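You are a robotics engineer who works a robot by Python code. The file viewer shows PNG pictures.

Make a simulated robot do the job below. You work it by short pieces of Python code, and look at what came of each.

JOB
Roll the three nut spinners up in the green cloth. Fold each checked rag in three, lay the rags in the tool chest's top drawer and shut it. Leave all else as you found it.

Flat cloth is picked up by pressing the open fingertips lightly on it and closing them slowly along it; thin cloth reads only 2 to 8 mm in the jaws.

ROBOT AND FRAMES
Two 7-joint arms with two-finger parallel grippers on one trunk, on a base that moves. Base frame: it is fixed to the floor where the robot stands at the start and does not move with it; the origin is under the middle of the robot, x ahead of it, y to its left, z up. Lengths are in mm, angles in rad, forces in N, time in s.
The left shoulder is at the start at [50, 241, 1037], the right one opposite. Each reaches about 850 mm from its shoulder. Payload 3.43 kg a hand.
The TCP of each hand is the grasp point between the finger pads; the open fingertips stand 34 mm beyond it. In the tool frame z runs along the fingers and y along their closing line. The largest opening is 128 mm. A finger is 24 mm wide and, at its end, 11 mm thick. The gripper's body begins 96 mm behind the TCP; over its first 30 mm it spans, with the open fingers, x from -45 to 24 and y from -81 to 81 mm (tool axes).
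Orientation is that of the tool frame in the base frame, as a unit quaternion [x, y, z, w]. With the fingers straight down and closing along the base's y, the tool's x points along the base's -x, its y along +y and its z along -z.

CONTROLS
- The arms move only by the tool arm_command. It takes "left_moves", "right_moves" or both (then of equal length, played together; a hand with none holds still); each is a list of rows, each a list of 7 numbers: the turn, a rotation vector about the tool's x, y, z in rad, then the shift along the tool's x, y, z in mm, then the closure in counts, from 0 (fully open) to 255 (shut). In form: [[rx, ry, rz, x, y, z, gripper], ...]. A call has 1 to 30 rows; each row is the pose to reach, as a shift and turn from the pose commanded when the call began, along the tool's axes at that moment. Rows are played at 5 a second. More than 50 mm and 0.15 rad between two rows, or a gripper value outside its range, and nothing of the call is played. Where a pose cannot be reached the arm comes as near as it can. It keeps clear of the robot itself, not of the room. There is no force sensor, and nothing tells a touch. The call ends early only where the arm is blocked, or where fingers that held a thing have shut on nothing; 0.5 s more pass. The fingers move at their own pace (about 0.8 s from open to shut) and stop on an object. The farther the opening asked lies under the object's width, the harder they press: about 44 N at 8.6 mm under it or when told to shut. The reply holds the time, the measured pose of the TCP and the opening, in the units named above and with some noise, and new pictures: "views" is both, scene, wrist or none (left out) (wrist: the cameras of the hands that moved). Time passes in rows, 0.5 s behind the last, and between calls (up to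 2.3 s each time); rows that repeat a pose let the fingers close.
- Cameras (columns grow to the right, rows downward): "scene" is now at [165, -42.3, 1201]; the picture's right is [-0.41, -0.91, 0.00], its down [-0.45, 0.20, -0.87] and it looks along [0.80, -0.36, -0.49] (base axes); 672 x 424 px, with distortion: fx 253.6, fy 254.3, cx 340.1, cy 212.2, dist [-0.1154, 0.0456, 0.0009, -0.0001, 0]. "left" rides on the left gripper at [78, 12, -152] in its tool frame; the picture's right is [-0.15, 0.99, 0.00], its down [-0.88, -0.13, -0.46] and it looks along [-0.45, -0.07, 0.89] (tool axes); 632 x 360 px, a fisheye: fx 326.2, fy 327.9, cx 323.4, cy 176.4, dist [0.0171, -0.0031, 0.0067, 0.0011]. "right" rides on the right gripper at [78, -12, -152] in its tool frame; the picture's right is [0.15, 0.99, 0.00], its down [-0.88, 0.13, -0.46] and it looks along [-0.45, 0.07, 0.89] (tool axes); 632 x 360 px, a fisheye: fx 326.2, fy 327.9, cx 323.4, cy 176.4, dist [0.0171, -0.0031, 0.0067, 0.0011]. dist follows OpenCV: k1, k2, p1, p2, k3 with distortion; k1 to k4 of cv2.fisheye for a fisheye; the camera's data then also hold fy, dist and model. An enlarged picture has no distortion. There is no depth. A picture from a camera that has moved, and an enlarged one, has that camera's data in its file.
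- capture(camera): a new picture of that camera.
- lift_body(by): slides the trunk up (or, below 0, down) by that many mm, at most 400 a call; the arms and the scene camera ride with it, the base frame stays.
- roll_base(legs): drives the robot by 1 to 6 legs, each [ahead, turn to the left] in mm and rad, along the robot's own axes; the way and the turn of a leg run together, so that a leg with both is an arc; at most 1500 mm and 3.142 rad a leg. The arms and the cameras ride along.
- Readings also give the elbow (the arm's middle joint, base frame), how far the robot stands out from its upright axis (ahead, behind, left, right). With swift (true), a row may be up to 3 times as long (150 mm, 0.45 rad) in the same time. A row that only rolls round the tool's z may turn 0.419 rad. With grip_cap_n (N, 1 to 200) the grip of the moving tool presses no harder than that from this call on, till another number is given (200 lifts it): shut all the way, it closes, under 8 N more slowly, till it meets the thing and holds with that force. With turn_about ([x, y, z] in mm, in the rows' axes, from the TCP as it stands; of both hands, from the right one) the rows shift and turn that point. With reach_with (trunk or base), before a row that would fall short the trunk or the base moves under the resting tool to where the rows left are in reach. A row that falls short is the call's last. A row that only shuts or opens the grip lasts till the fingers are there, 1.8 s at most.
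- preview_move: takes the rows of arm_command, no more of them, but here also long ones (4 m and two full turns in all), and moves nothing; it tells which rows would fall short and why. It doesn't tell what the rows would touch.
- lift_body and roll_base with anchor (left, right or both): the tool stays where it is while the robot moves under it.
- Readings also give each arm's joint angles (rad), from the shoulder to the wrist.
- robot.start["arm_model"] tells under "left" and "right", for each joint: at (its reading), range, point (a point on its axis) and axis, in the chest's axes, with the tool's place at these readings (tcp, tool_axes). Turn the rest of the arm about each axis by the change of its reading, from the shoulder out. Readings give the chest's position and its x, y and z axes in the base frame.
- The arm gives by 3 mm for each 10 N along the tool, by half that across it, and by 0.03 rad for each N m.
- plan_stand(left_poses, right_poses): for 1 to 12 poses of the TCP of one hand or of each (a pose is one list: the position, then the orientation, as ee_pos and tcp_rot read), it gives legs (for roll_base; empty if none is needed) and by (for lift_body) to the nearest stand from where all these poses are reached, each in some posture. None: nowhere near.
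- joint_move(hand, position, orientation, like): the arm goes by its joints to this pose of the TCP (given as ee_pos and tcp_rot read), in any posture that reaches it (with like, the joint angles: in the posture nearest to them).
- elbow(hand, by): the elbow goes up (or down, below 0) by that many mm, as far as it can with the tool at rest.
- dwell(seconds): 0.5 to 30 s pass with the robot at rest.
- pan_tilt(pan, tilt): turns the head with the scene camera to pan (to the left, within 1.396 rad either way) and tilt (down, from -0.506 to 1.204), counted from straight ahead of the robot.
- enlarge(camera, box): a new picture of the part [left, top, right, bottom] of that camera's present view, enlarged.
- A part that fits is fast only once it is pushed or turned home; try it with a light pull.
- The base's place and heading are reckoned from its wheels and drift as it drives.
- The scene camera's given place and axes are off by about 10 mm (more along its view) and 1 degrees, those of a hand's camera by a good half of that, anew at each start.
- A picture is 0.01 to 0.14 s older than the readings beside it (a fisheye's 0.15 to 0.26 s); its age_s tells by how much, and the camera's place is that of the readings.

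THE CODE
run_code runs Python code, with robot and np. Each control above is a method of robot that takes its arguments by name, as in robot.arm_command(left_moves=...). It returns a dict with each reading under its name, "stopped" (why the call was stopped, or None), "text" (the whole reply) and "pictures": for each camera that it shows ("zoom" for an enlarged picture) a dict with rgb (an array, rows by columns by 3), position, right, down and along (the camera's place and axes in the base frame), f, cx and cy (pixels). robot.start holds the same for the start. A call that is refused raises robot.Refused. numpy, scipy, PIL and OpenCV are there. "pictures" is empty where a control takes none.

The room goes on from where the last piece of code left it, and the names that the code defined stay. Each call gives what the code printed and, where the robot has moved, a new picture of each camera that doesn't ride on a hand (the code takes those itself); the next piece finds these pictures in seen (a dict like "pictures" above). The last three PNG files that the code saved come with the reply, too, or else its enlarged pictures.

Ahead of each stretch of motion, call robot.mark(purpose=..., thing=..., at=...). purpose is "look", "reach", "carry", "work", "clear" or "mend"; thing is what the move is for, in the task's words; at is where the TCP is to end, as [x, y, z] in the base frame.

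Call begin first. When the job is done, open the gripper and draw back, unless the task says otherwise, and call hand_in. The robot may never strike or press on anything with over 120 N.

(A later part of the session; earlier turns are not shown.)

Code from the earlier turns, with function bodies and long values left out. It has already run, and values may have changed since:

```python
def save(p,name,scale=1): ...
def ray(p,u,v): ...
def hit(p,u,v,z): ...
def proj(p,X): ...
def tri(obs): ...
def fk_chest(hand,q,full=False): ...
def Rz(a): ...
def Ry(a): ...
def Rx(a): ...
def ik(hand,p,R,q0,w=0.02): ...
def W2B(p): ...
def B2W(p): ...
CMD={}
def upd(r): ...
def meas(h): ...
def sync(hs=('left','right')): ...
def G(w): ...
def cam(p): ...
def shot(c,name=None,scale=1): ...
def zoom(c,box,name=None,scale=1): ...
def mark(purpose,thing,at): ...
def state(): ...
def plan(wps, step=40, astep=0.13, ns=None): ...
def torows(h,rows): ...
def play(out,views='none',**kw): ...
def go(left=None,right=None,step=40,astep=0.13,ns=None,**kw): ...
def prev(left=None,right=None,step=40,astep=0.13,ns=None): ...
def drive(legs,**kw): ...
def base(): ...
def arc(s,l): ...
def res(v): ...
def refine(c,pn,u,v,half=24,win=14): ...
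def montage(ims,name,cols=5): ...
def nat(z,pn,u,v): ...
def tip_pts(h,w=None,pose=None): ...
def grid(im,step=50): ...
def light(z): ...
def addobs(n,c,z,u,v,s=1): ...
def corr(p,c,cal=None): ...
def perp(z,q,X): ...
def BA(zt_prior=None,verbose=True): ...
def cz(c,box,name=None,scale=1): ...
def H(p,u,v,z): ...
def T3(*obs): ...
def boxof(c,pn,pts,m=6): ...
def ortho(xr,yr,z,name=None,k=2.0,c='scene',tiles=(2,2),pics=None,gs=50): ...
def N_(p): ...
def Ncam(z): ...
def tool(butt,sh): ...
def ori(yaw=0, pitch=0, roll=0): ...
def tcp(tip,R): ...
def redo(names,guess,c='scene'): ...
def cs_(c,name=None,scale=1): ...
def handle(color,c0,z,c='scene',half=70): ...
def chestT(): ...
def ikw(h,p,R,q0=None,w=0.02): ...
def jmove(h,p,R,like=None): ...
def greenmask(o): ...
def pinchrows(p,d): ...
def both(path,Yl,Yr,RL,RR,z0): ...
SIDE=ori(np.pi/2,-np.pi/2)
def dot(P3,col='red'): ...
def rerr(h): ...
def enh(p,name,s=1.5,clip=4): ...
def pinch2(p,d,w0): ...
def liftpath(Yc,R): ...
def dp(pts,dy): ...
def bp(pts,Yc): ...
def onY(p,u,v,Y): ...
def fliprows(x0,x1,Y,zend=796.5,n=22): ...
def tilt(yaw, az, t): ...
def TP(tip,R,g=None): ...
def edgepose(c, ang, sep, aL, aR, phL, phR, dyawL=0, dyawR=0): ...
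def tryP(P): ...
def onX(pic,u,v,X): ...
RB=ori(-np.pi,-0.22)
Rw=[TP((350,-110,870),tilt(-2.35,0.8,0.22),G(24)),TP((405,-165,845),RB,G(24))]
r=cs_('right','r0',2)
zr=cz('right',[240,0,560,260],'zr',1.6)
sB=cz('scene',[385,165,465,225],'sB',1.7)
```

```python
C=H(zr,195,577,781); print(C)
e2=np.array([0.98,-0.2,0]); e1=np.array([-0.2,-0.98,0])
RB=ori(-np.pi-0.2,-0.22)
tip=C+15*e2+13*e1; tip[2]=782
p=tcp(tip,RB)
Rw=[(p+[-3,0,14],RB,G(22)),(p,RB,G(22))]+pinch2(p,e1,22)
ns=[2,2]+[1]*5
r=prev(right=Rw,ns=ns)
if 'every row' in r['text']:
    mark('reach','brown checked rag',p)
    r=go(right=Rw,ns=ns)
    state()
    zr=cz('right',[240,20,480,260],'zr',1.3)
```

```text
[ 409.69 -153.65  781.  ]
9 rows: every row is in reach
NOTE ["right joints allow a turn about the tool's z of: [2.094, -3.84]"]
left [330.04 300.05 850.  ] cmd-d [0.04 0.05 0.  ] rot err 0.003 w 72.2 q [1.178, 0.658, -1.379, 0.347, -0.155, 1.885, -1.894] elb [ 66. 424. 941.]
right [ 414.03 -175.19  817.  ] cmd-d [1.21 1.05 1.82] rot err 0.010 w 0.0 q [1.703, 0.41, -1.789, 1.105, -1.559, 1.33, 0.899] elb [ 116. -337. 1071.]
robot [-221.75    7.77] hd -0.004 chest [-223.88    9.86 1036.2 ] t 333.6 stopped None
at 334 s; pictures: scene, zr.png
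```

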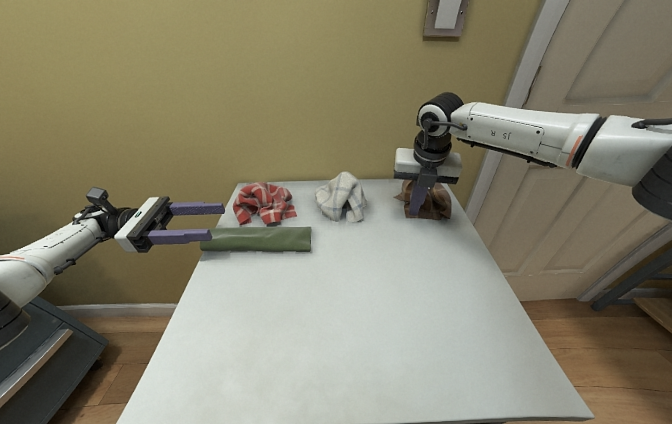

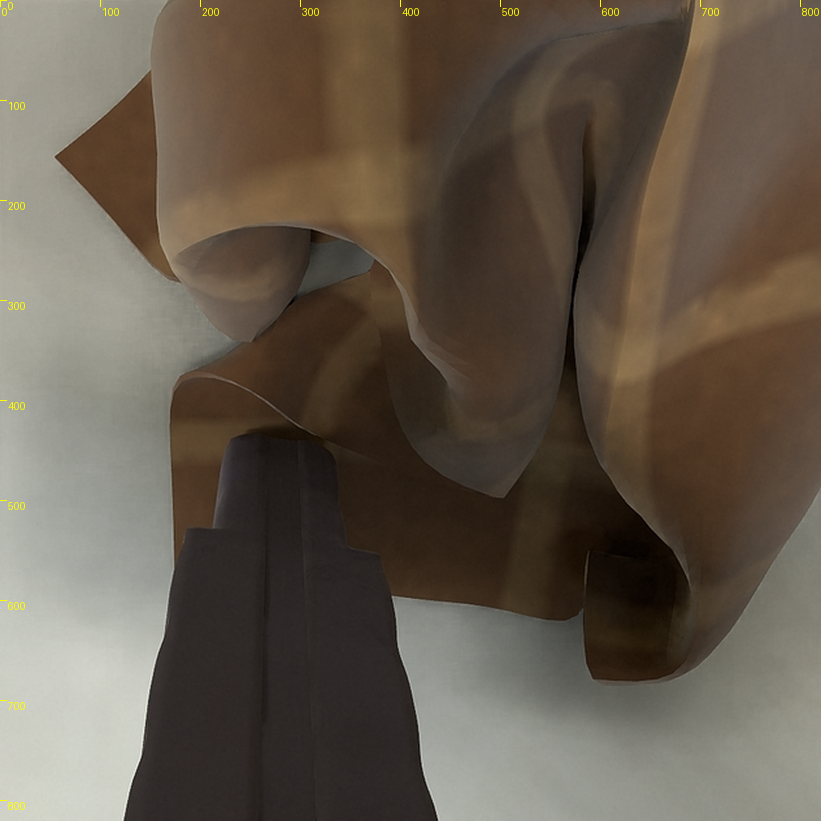

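```python
print('hem now',np.round(H(zr,172,480,781),1),np.round(H(zr,175,560,781),1))
tip=C+15*e2+23*e1; tip[2]=781
p=tcp(tip,RB); w0=34
pc=CMD['right'][0]
Rw=[(pc+[0,0,8],RB,255),(p+[0,0,9],RB,G(w0)),(p+[0,0,9],RB,G(w0)),(p,RB,G(w0)),(p,RB,G(w0))]
Rw+=[(p+2*e1,RB,G(w0-4)),(p+4*e1,RB,G(w0-9)),(p+6*e1,RB,G(w0-14)),(p+8*e1,RB,G(w0-20))]
ns=[1,1,1,2,1,1,1,1,1]
mark('mend','brown checked rag',p)
r=go(right=Rw,ns=ns)
state()
zr=cz('right',[240,20,480,260],'zr',1.3)
```

```text
hem now [ 427.3 -155.2  781. ] [ 410.6 -154.5  781. ]
NOTE ["right joints allow a turn about the tool's z of: [2.094, -3.84]"]
left [329.94 300.04 850.1 ] cmd-d [-0.06  0.04  0.1 ] rot err 0.003 w 72.2 q [1.178, 0.658, -1.379, 0.347, -0.155, 1.885, -1.894] elb [ 66. 424. 941.]
right [ 412.06 -183.24  817.1 ] cmd-d [1.14 2.31 2.92] rot err 0.012 w 12.5 q [1.705, 0.435, -1.789, 1.129, -1.567, 1.328, 0.897] elb [ 113. -344. 1071.]
robot [-221.75    7.77] hd -0.004 chest [-223.99    9.95 1036.2 ] t 335.9 stopped None
at 336 s; pictures: scene, zr.png
```

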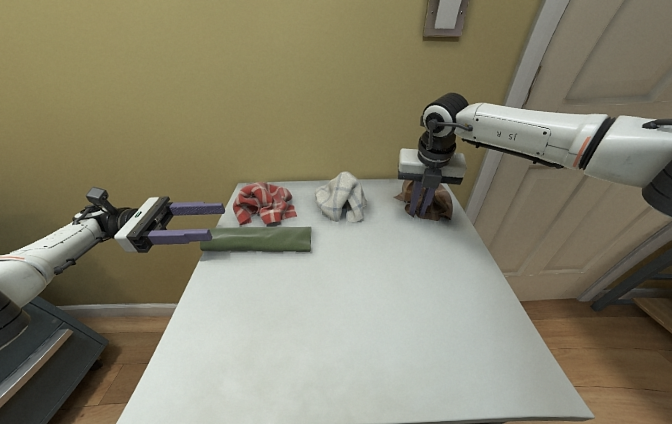

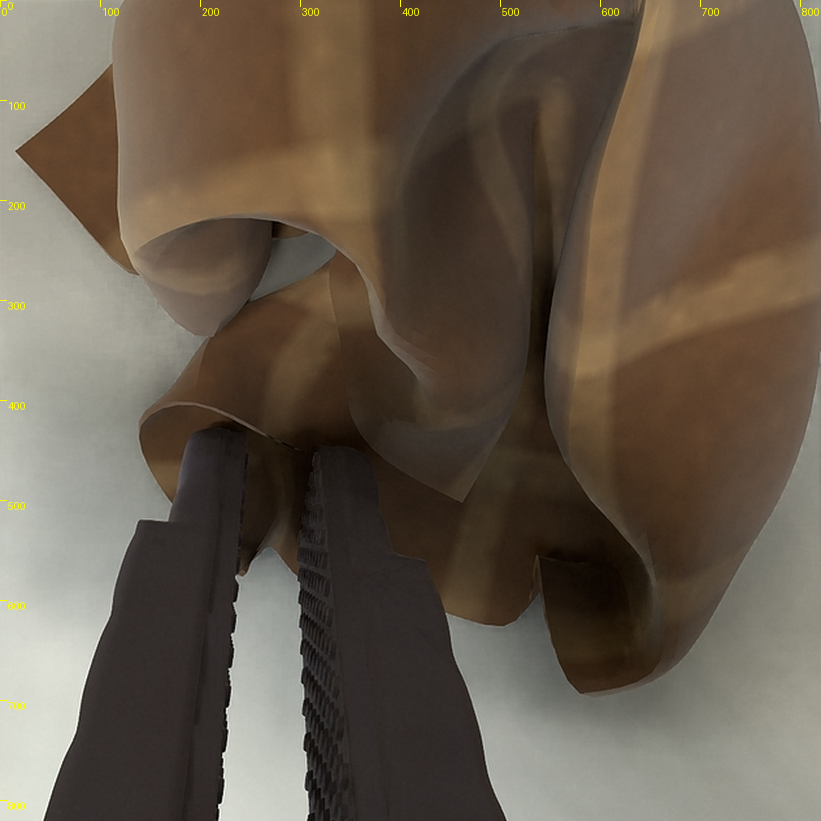

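```python
r=go(right=[(p+9*e1+[0,0,1],RB,255),(None,None,255)],ns=[1,1])
state()
zr=cz('right',[240,20,480,260],'zr',1.3)
```

```text
NOTE ["right joints allow a turn about the tool's z of: [2.094, -3.84]"]
left [330.04 300.05 850.1 ] cmd-d [0.04 0.05 0.1 ] rot err 0.003 w 72.2 q [1.178, 0.658, -1.379, 0.347, -0.155, 1.885, -1.894] elb [ 66. 424. 941.]
right [ 411.89 -185.47  817.1 ] cmd-d [1.17 1.06 1.92] rot err 0.012 w 2.7 q [1.705, 0.44, -1.787, 1.131, -1.566, 1.328, 0.892] elb [ 113. -346. 1071.]
robot [-221.75    7.77] hd -0.004 chest [-223.88    9.86 1036.2 ] t 337.0 stopped None
at 337 s; pictures: scene, zr.png
```

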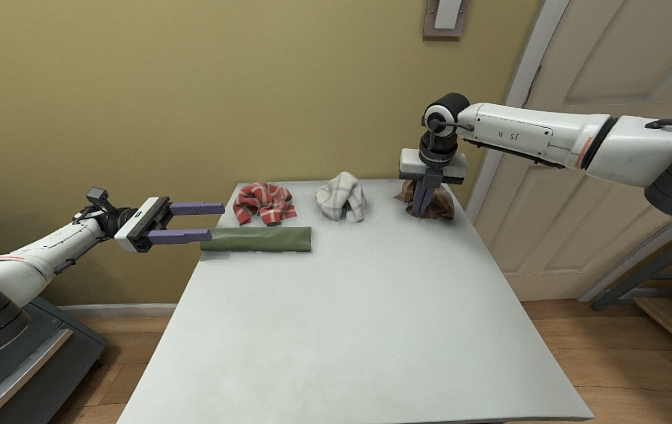

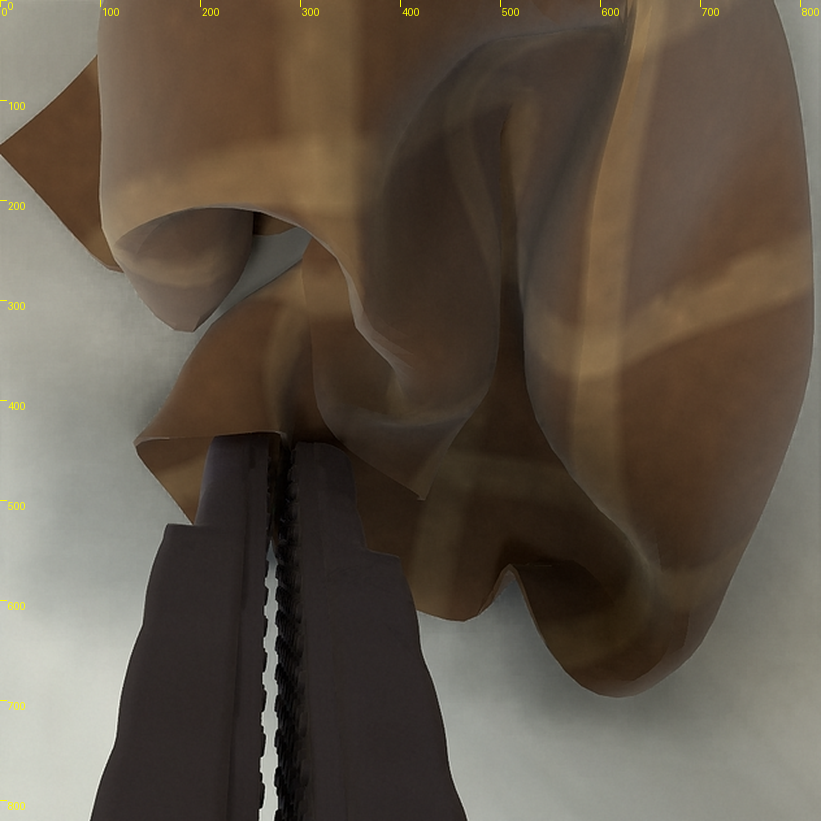

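```python
RH=ori(-np.pi/2,-0.85)
Rw=[TP((405,-186,820),RB),TP((350,-178,930),tilt(-2.9,0.4,0.35)),TP((280,-145,1060),tilt(-2.2,1.0,0.6)),TP((215,-95,1165),RH)]
r=prev(right=Rw)
if 'every row' in r['text']:
    mark('work','brown checked rag',Rw[-1][0])
    r=go(right=Rw)
    state()
```

```text
18 rows: every row is in reach
NOTE ["right joints allow a turn about the tool's z of: [4.189, -2.618]"]
left [330.24 300.07 849.9 ] cmd-d [ 0.24  0.07 -0.1 ] rot err 0.003 w 72.2 q [1.178, 0.654, -1.381, 0.342, -0.155, 1.887, -1.895] elb [ 66. 424. 942.]
right [ 213.93 -121.22 1187.5 ] cmd-d [-1.07 -0.67  0.06] rot err 0.009 w 2.3 q [1.979, 0.766, -1.147, 1.368, -0.778, 1.634, -0.583] elb [  39. -433. 1138.]
robot [-221.75    7.77] hd -0.004 chest [-223.57    9.79 1036.8 ] t 341.2 stopped None
at 341 s; pictures: scene
```

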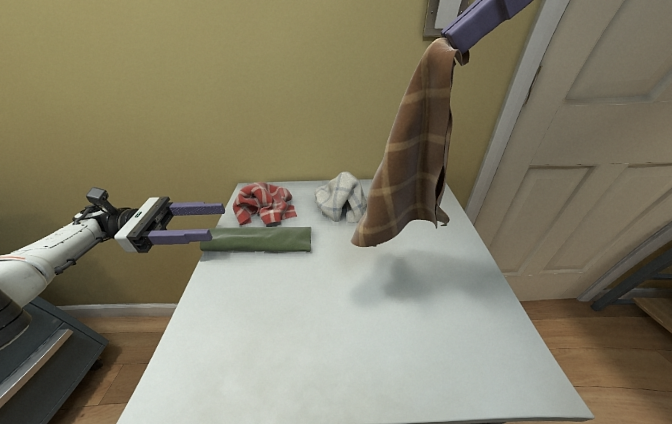

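```python
s=cs_('scene','s0',2); l=cs_('left','l0',2)
```

```text
at 344 s; pictures: s0.png, l0.png
```

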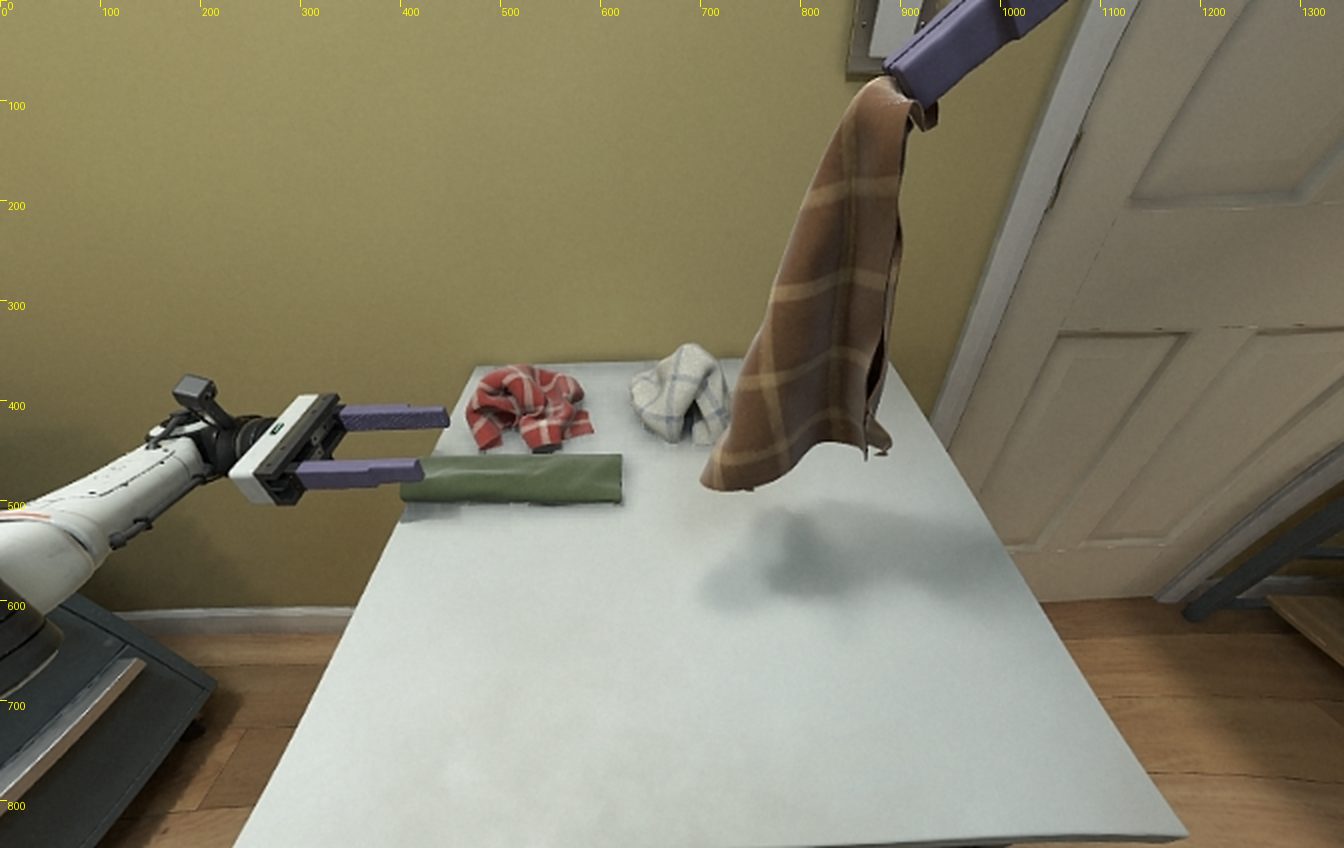

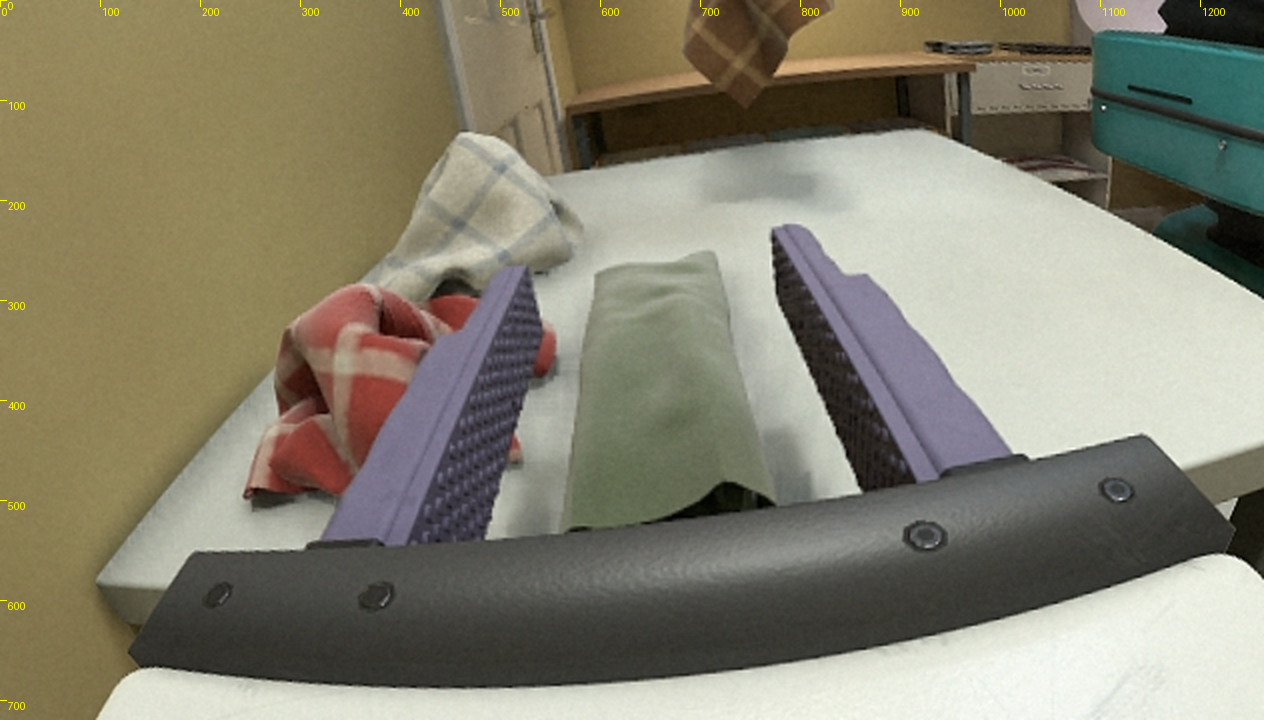

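```python
zs=cz('scene',[335,10,480,260],'z0',1.5)
zs2=cz('scene',[400,180,470,250],'z1',1.2)
r=cs_('right','r0',1.6)
```

```text
at 346 s; pictures: z0.png, z1.png, r0.png
```

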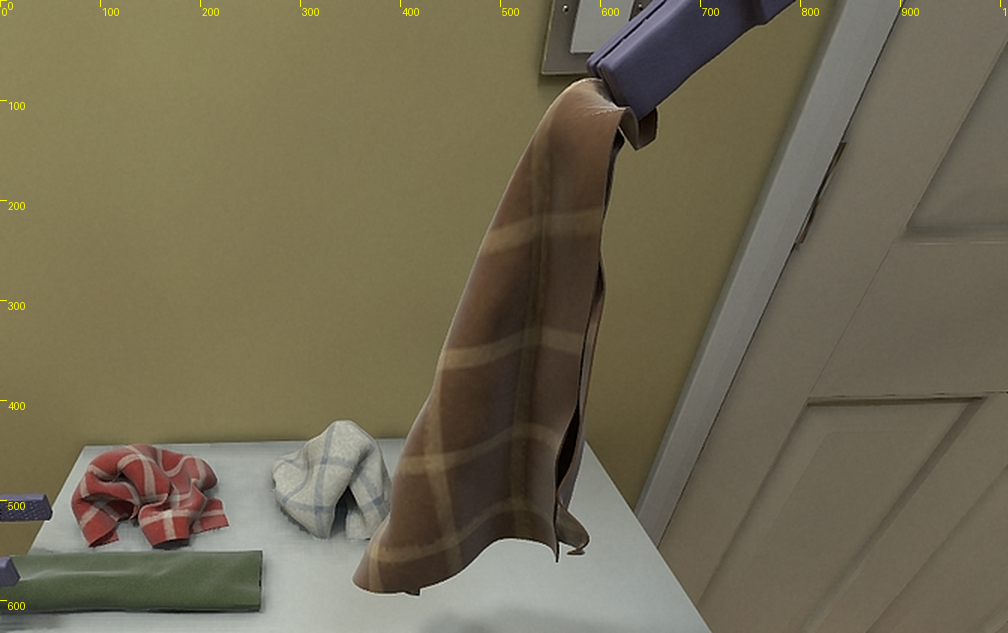

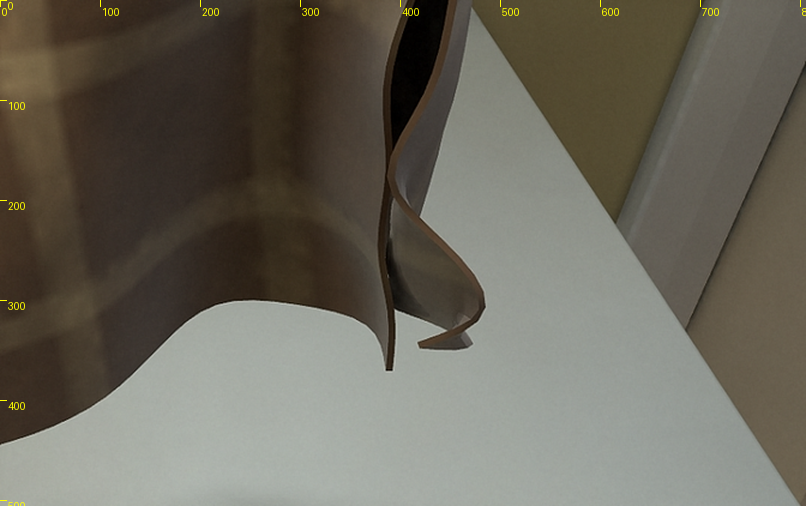

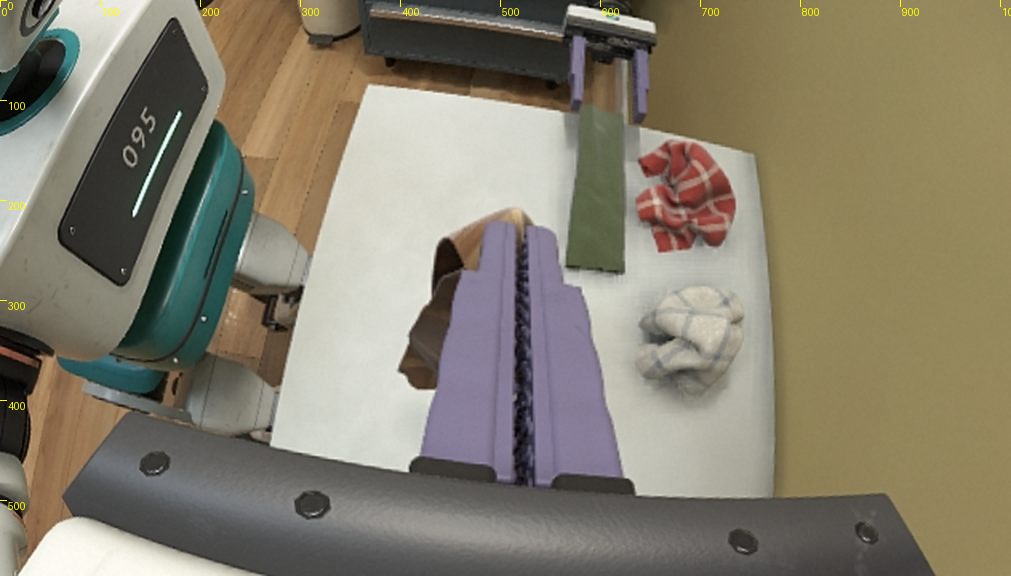

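```python
zr=cz('right',[230,130,320,260],'zr',1.4)
for u,v in[(390,370),(420,345)]:
    print([ (np.round(H(zs2,u,v,z)),np.round(proj(zr,H(zs2,u,v,z))*1.4)) for z in(960,940,920,900)])
```

```text
[(array([ 171., -108.,  960.]), array([[387., 708.]])), (array([ 192., -120.,  940.]), array([[494., 805.]])), (array([ 213., -131.,  920.]), array([[594., 893.]])), (array([ 233., -143.,  900.]), array([[685., 976.]]))]
[(array([ 178., -116.,  960.]), array([[416., 757.]])), (array([ 199., -128.,  940.]), array([[526., 856.]])), (array([ 220., -140.,  920.]), array([[627., 948.]])), (array([ 242., -152.,  900.]), array([[ 720., 1032.]]))]
at 346 s; pictures: zr.png
```

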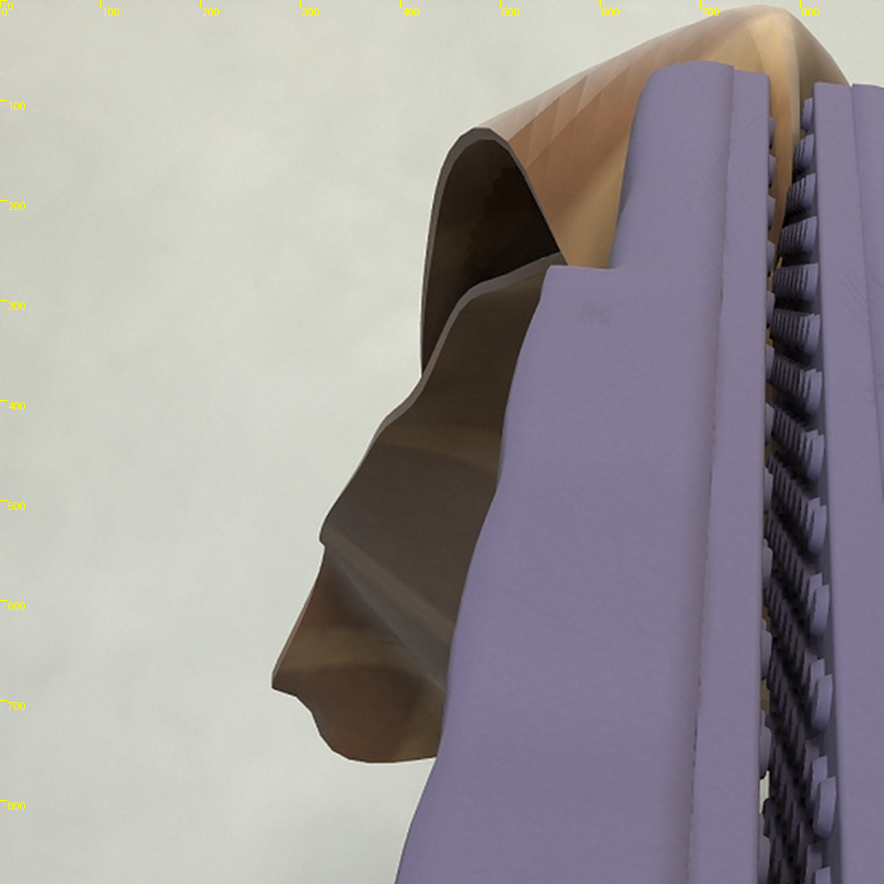

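```python
for u,v in[(390,370),(420,345),(484,300),(470,347)]:
    print((u,v),T3((zr,273,686),(zs2,u,v)))
print(np.round(H(zr,273,686,950)),np.round(H(zr,273,686,920)))
a=-2.1
RH2=Rz(a)@ori(-np.pi/2,-0.7)
Rw=[TP((255,-85,1160),Rz(a/2)@ori(-np.pi/2,-0.8)),TP((290,-60,1150),RH2)]
az=np.pi/2+a
RLg=Rz(az+np.pi/2)@SIDE
d=RLg[:,2]
Lw=[TP((290,190,900),Rz(0.4)@SIDE,G(40)),TP(np.array([285,-35,945])-90*d,RLg,G(36))]
r=prev(left=Lw,right=Rw)
```

```text
(390, 370) (array([ 155.43, -105.16,  972.56]), [4.9, 4.9])
(420, 345) (array([ 155.59, -107.5 ,  978.93]), [3.5, 3.5])
(484, 300) (array([ 155.52, -112.22,  990.64]), [0.5, 0.5])
(470, 347) (array([ 154.02, -111.1 ,  981.8 ]), [0.1, 0.1])
[ 150. -105.  950.] [ 146. -100.  920.]
18 rows: left hand would fall short: row 16, 17, 18 (row 16: joint 4 at its end (1 is at the shoulder); short by 11.0 mm and 0.035 rad; the last pose is in reach with the trunk moved by 50.0 mm; with reach_with the robot looks for a place from which the rows are in reach)
at 346 s; pictures: scene
```

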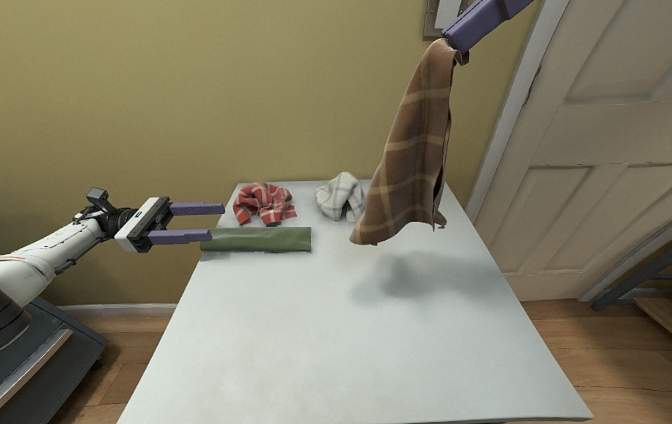

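```python
a=-1.15
RH2=Rz(a)@ori(-np.pi/2,-0.75)
Rw=[TP((230,-85,1158),Rz(a/2)@ori(-np.pi/2,-0.8)),TP((245,-70,1150),RH2)]
az=-1.2
RLg=Rz(az+np.pi/2)@SIDE
d=RLg[:,2]
Lw=[TP((270,200,885),Rz(0.2)@SIDE,G(50)),TP(np.array([210,-20,945])-110*d,RLg,G(30))]
r=prev(left=Lw,right=Rw,astep=0.1)
if 'every row' in r['text']:
    mark('reach','brown checked rag',Lw[-1][0])
    r=go(left=Lw,right=Rw,astep=0.1)
    state()
```

```text
12 rows: every row is in reach
NOTE ["left joints allow a turn about the tool's z of: [2.269, -5.585]", "right joints allow a turn about the tool's z of: [2.269, -3.84]"]
left [157.7  114.61 945.2 ] cmd-d [-0.12  0.4   0.2 ] rot err 0.004 w 30.4 q [0.855, 1.442, -1.185, 2.344, 0.216, 0.332, -2.101] elb [-123.  556. 1002.]
right [ 223.53  -80.3  1174.2 ] cmd-d [-0.32 -0.83 -0.68] rot err 0.007 w 2.3 q [2.386, 0.675, -1.471, 1.812, -1.332, 1.447, 0.834] elb [  -1. -410. 1222.]
robot [-221.64    7.68] hd -0.004 chest [-223.57    9.79 1035.1 ] t 348.9 stopped None
at 349 s; pictures: scene
```

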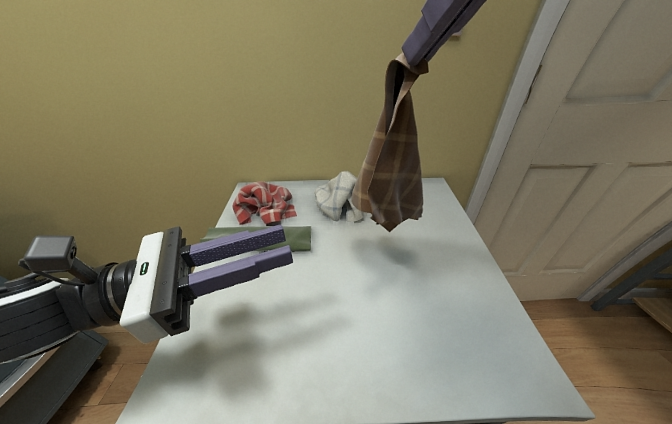

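```python
s=cs_('scene','s0',1.6); l=cs_('left','l0',2); rr=cs_('right','r0',1.6)
```

```text
at 350 s; pictures: s0.png, l0.png, r0.png
```

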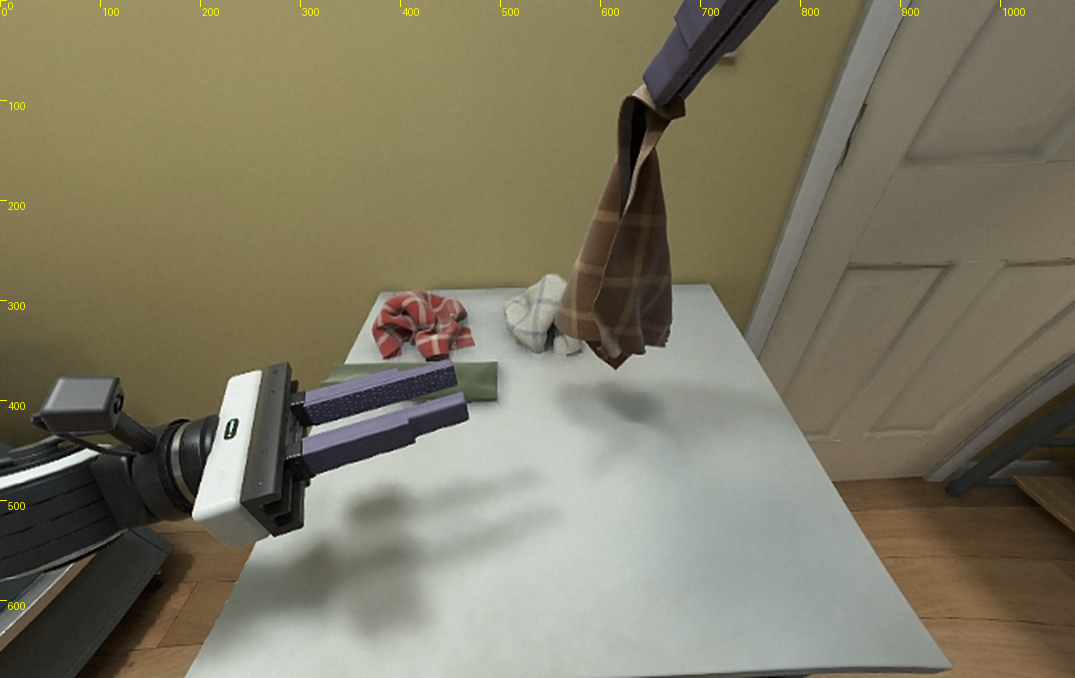

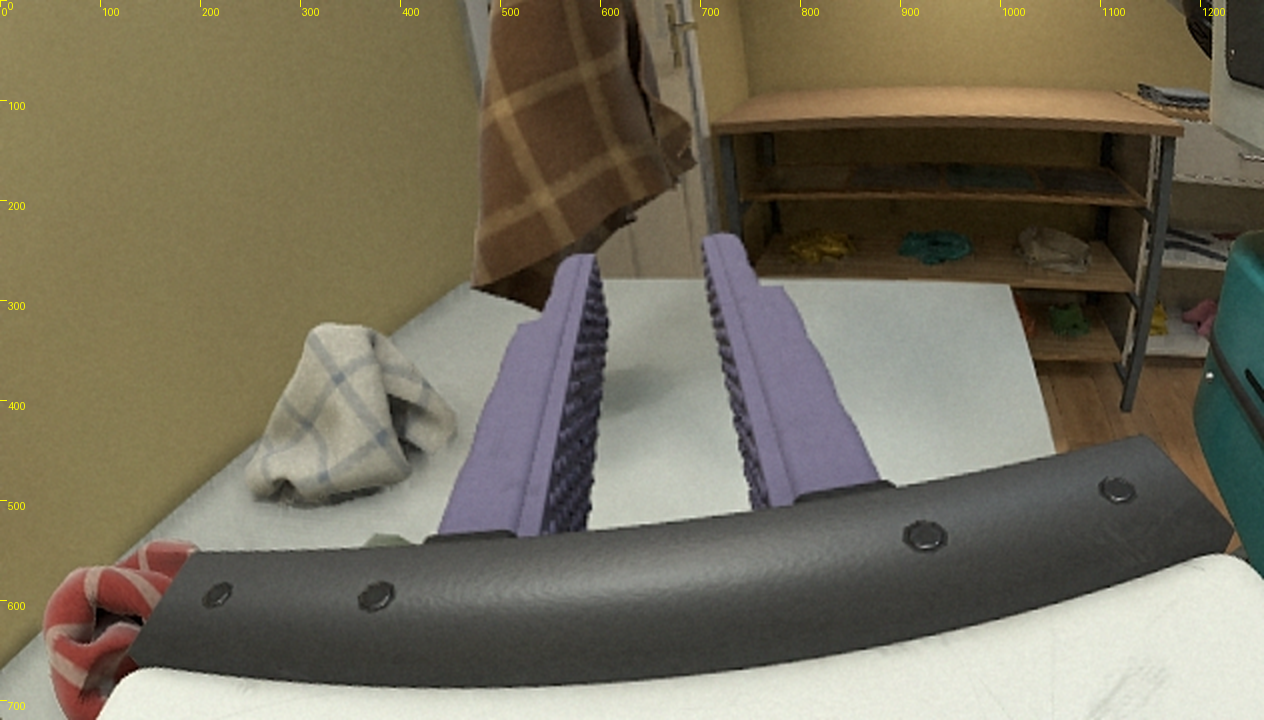

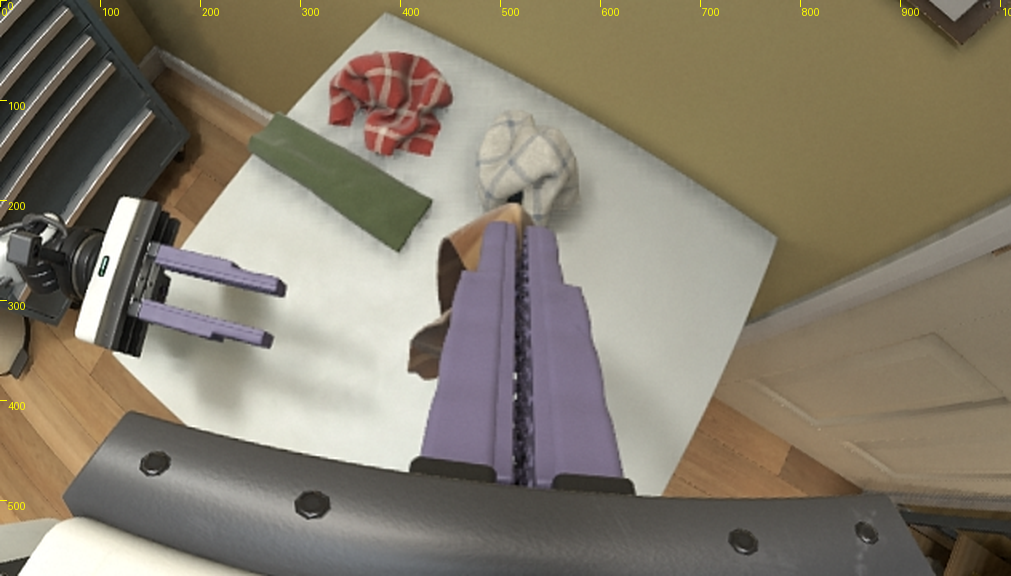

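```python
zs=cz('scene',[335,130,440,240],'z0',1.6)
zl=cz('left',[220,0,380,160],'zl',1.5)
zs3=cz('scene',[350,40,440,140],'z1',1.3)
```

```text
at 350 s; pictures: z0.png, zl.png, z1.png
```

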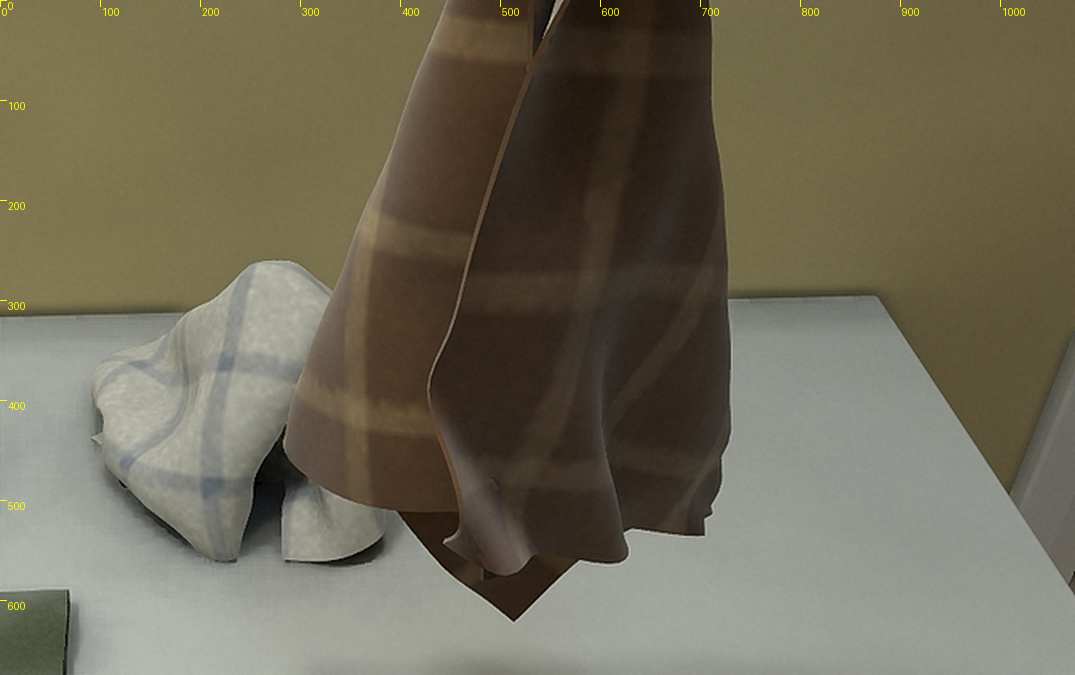

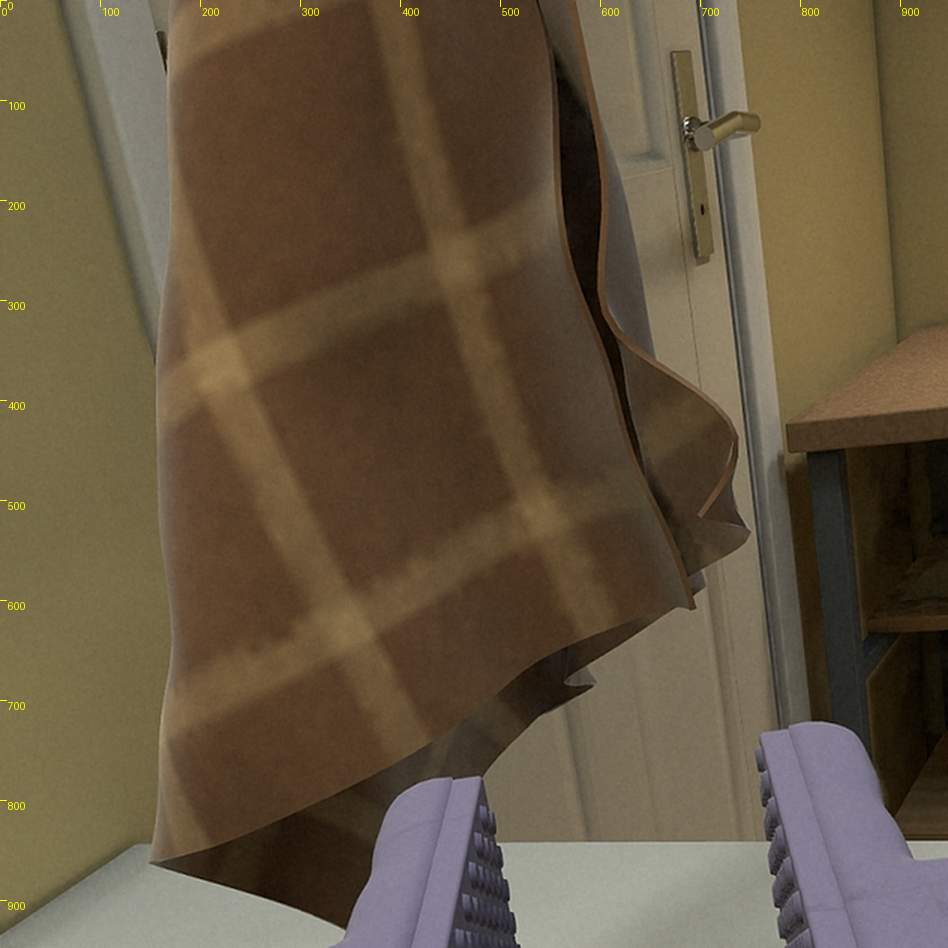

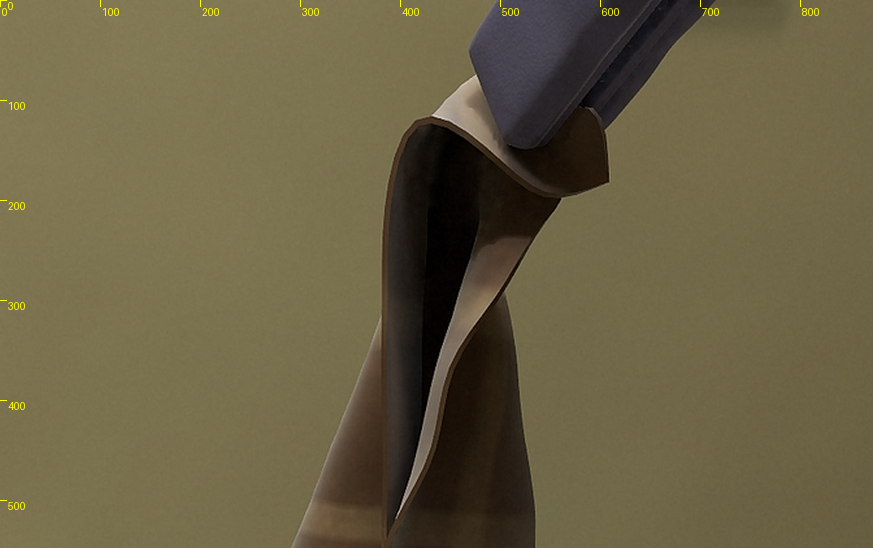

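```python
zs2=cz('scene',[360,190,410,235],'z1',1.6)
zr=cz('right',[240,180,300,250],'zr',1.2)
print('K2',T3((zl,693,608),(zs,483,580)))
print('K1',T3((zl,700,516),(zs,444,543)))
print('K1 bulge',T3((zl,750,532),(zs,505,574)))
print('left bottom',T3((zl,150,862),(zs,398,513)))
print('hem1 knee',T3((zl,606,310),(zs,430,385)))
```

```text
K2 (array([207.74, -43.88, 939.91]), [0.3, 0.3])
K1 (array([199.68, -31.92, 958.99]), [0.2, 0.2])
K1 bulge (array([195.65, -45.89, 952.56]), [0.3, 0.3])
left bottom (array([329.96, -36.36, 880.8 ]), [15.7, 15.7])
hem1 knee (array([210.28, -27.64, 994.6 ]), [0.9, 0.9])
at 350 s; pictures: z1.png, zr.png
```

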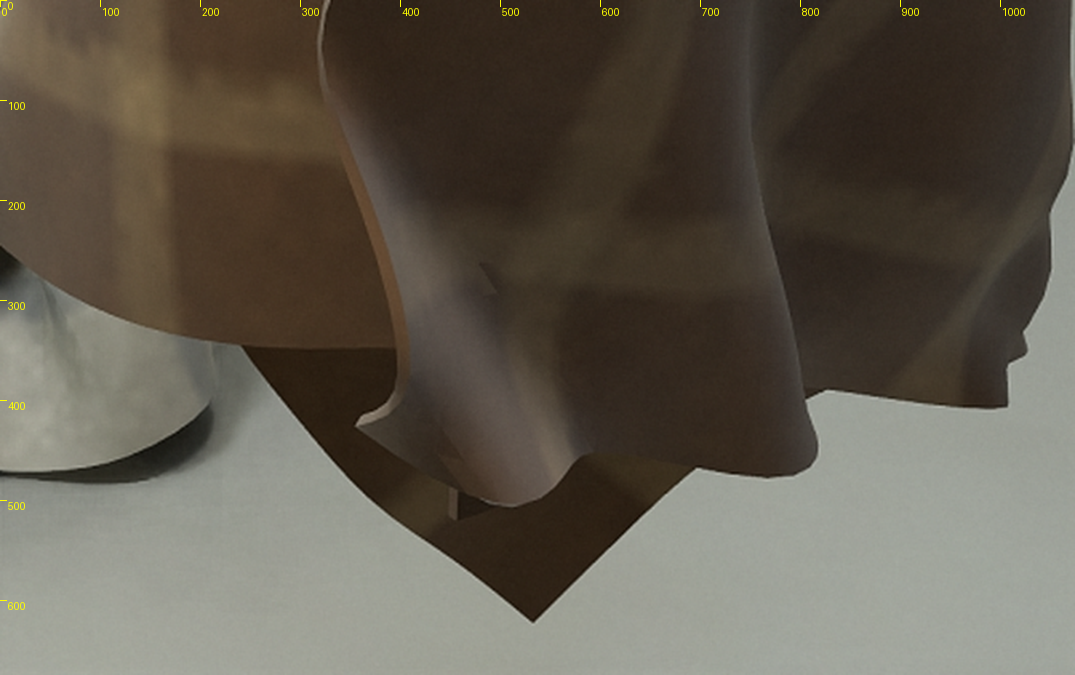

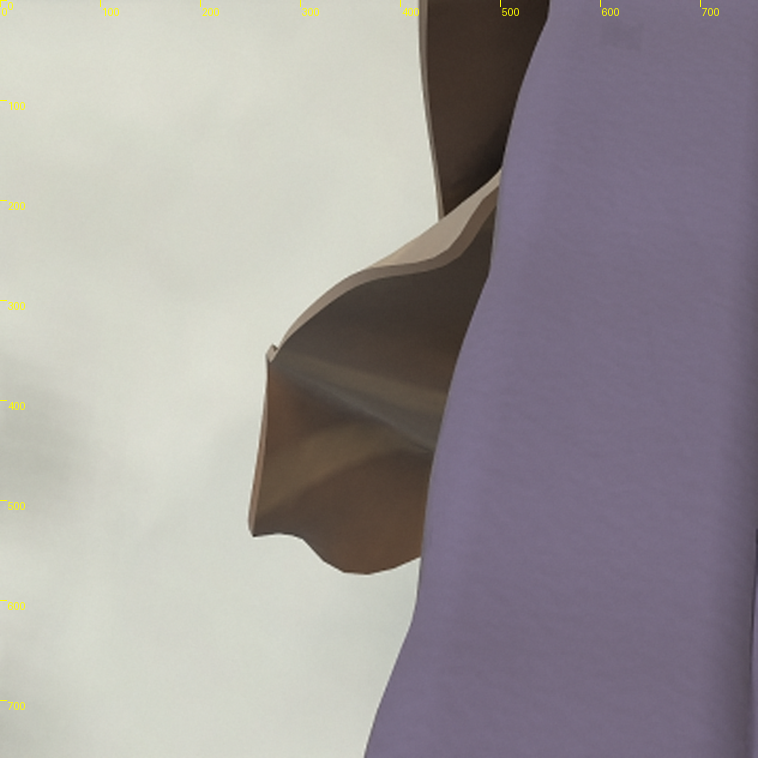

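```python
def match(pa,ptsA,pb,polyB):
    # for each point in A find the best triangulation on polyline B
    P=np.array(polyB,float); S=np.concatenate([np.linspace(P[i],P[i+1],25,endpoint=False) for i in range(len(P)-1)])
    for a in ptsA:
        res=[T3((pa,*a),(pb,*b)) for b in S]; k=int(np.argmin([r[1][0] for r in res]))
        print(a,np.round(S[k]),np.round(res[k][0],1),res[k][1])
hemL=[(693,608),(680,606),(620,628),(545,660),(490,703),(400,760),(280,818),(150,862)]
match(zs2,[(452,518),(488,508),(398,347),(300,348),(150,333),(20,262)],zl,hemL)
print('hem2 side'); 
match(zs3,[(384,300),(384,500)],zl,[(540,0),(556,80),(560,230),(600,340),(640,460),(693,608)])
```

```text
(452, 518) [690. 608.] [207.9 -43.6 939.9] [0.0, 0.0]
(488, 508) [686. 607.] [210.2 -47.5 939. ] [0.0, 0.0]
(398, 347) [479. 710.] [257.8 -47.1 920.4] [0.0, 0.0]
(300, 348) [461. 721.] [256.3 -36.  921.8] [0.0, 0.0]
(150, 333) [407. 755.] [260.6 -20.  920.8] [0.0, 0.0]
(20, 262) [285. 816.] [282.7  -7.2 913.8] [0.1, 0.1]
hem2 side
(384, 300) [540.   0.] [ 234.7  -48.9 1075.8] [37.3, 37.3]
(384, 500) [540.   0.] [ 230.   -49.3 1054.3] [15.8, 15.8]
at 350 s; pictures: none, as the robot has not moved
```

```python
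hem1=[(700,516),(735,524),(750,532),(735,548),(690,575),(705,588),(680,606),(640,630),(565,680),(595,685),(540,715),(490,765),(440,830)]
match(zs2,[(440,480),(510,505),(560,478),(585,453),(690,465),(770,477),(815,455),(830,390),(1005,405)],zl,hem1)
print('with right cam'); 
match(zs2,[(358,424),(510,505),(585,453),(770,477)],zr,[(270,350),(252,530),(295,535),(340,572),(420,558)])
print('K2 hem via zl/zs', [np.round(onX(zl,u,v,x)) for (u,v),x in zip([(640,460),(600,340)],[212,215])])
```

```text
(440, 480) [735. 524.] [195.9 -39.2 955.5] [0.0, 0.0]
(510, 505) [749. 531.] [195.7 -45.9 952.5] [0.0, 0.0]
(560, 478) [739. 526.] [199.3 -51.1 952.4] [0.0, 0.0]
(585, 453) [727. 522.] [202.5 -54.  952.7] [0.0, 0.0]
(690, 465) [738. 526.] [203.9 -64.6 949.6] [0.0, 0.0]
(770, 477) [746. 530.] [205.1 -72.8 946.7] [0.0, 0.0]
(815, 455) [739. 526.] [208.3 -77.9 946.6] [0.0, 0.0]
(830, 390) [571. 676.] [259.3 -96.7 911.3] [0.0, 0.0]
(1005, 405) [619. 644.] [ 253.8 -114.7  913.1] [0.0, 0.0]
with right cam
(358, 424) [253. 516.] [194.6 -30.9 963.6] [0.1, 0.1]
(510, 505) [378. 565.] [198.1 -46.5 950.2] [0.0, 0.0]
(585, 453) [417. 559.] [200.8 -52.1 954.7] [1.4, 1.4]
(770, 477) [417. 559.] [197.1 -59.9 958.3] [9.6, 9.6]
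K2 hem via zl/zs [array([212., -39., 968.]), array([215., -36., 989.])]
at 350 s; pictures: none, as the robot has not moved
```

```python
K2=np.array([207.8,-43.8,940.])
az=np.radians(-50)
def hor(az,up=0,base=SIDE): # level hand, fingers toward azimuth az, raised by 'up'
    return Rz(az)@Ry(-up)@Rz(np.pi/2)@base
RLg=hor(az,0.12); d=RLg[:,2]; n=np.array([-np.sin(az),np.cos(az),0])
tgt=K2+21*d+2*n+[0,0,0]
Lw=[TP(tgt-75*d+[0,25,0],hor(az-0.15,0.06),G(20)),TP(tgt-42*d,RLg,G(17))]
r=prev(left=Lw+[TP(tgt,RLg)])
if 'every row' in r['text']:
    mark('reach','brown checked rag',tcp(tgt,RLg))
    r=go(left=Lw,step=30)
    state()
    zl=cz('left',[240,20,400,180],'zl',1.4)
    zs=cz('scene',[335,170,420,250],'z0',1.5)
```

```text
6 rows: every row is in reach
NOTE ["left joints allow a turn about the tool's z of: [2.269, -2.269]"]
left [174.71  -0.94 934.2 ] cmd-d [ 0.47 -0.26  0.78] rot err 0.003 w 17.5 q [0.161, 0.583, -0.707, 2.442, 0.122, -0.428, -2.698] elb [-115.  411.  776.]
right [ 223.02  -80.25 1174.6 ] cmd-d [-0.83 -0.78 -0.28] rot err 0.008 w 2.3 q [2.384, 0.677, -1.471, 1.817, -1.333, 1.445, 0.834] elb [  -1. -411. 1222.]
robot [-221.75    7.77] hd -0.003 chest [-223.68    9.88 1036.3 ] t 351.3 stopped None
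at 351 s; pictures: scene, zl.png, z0.png
```

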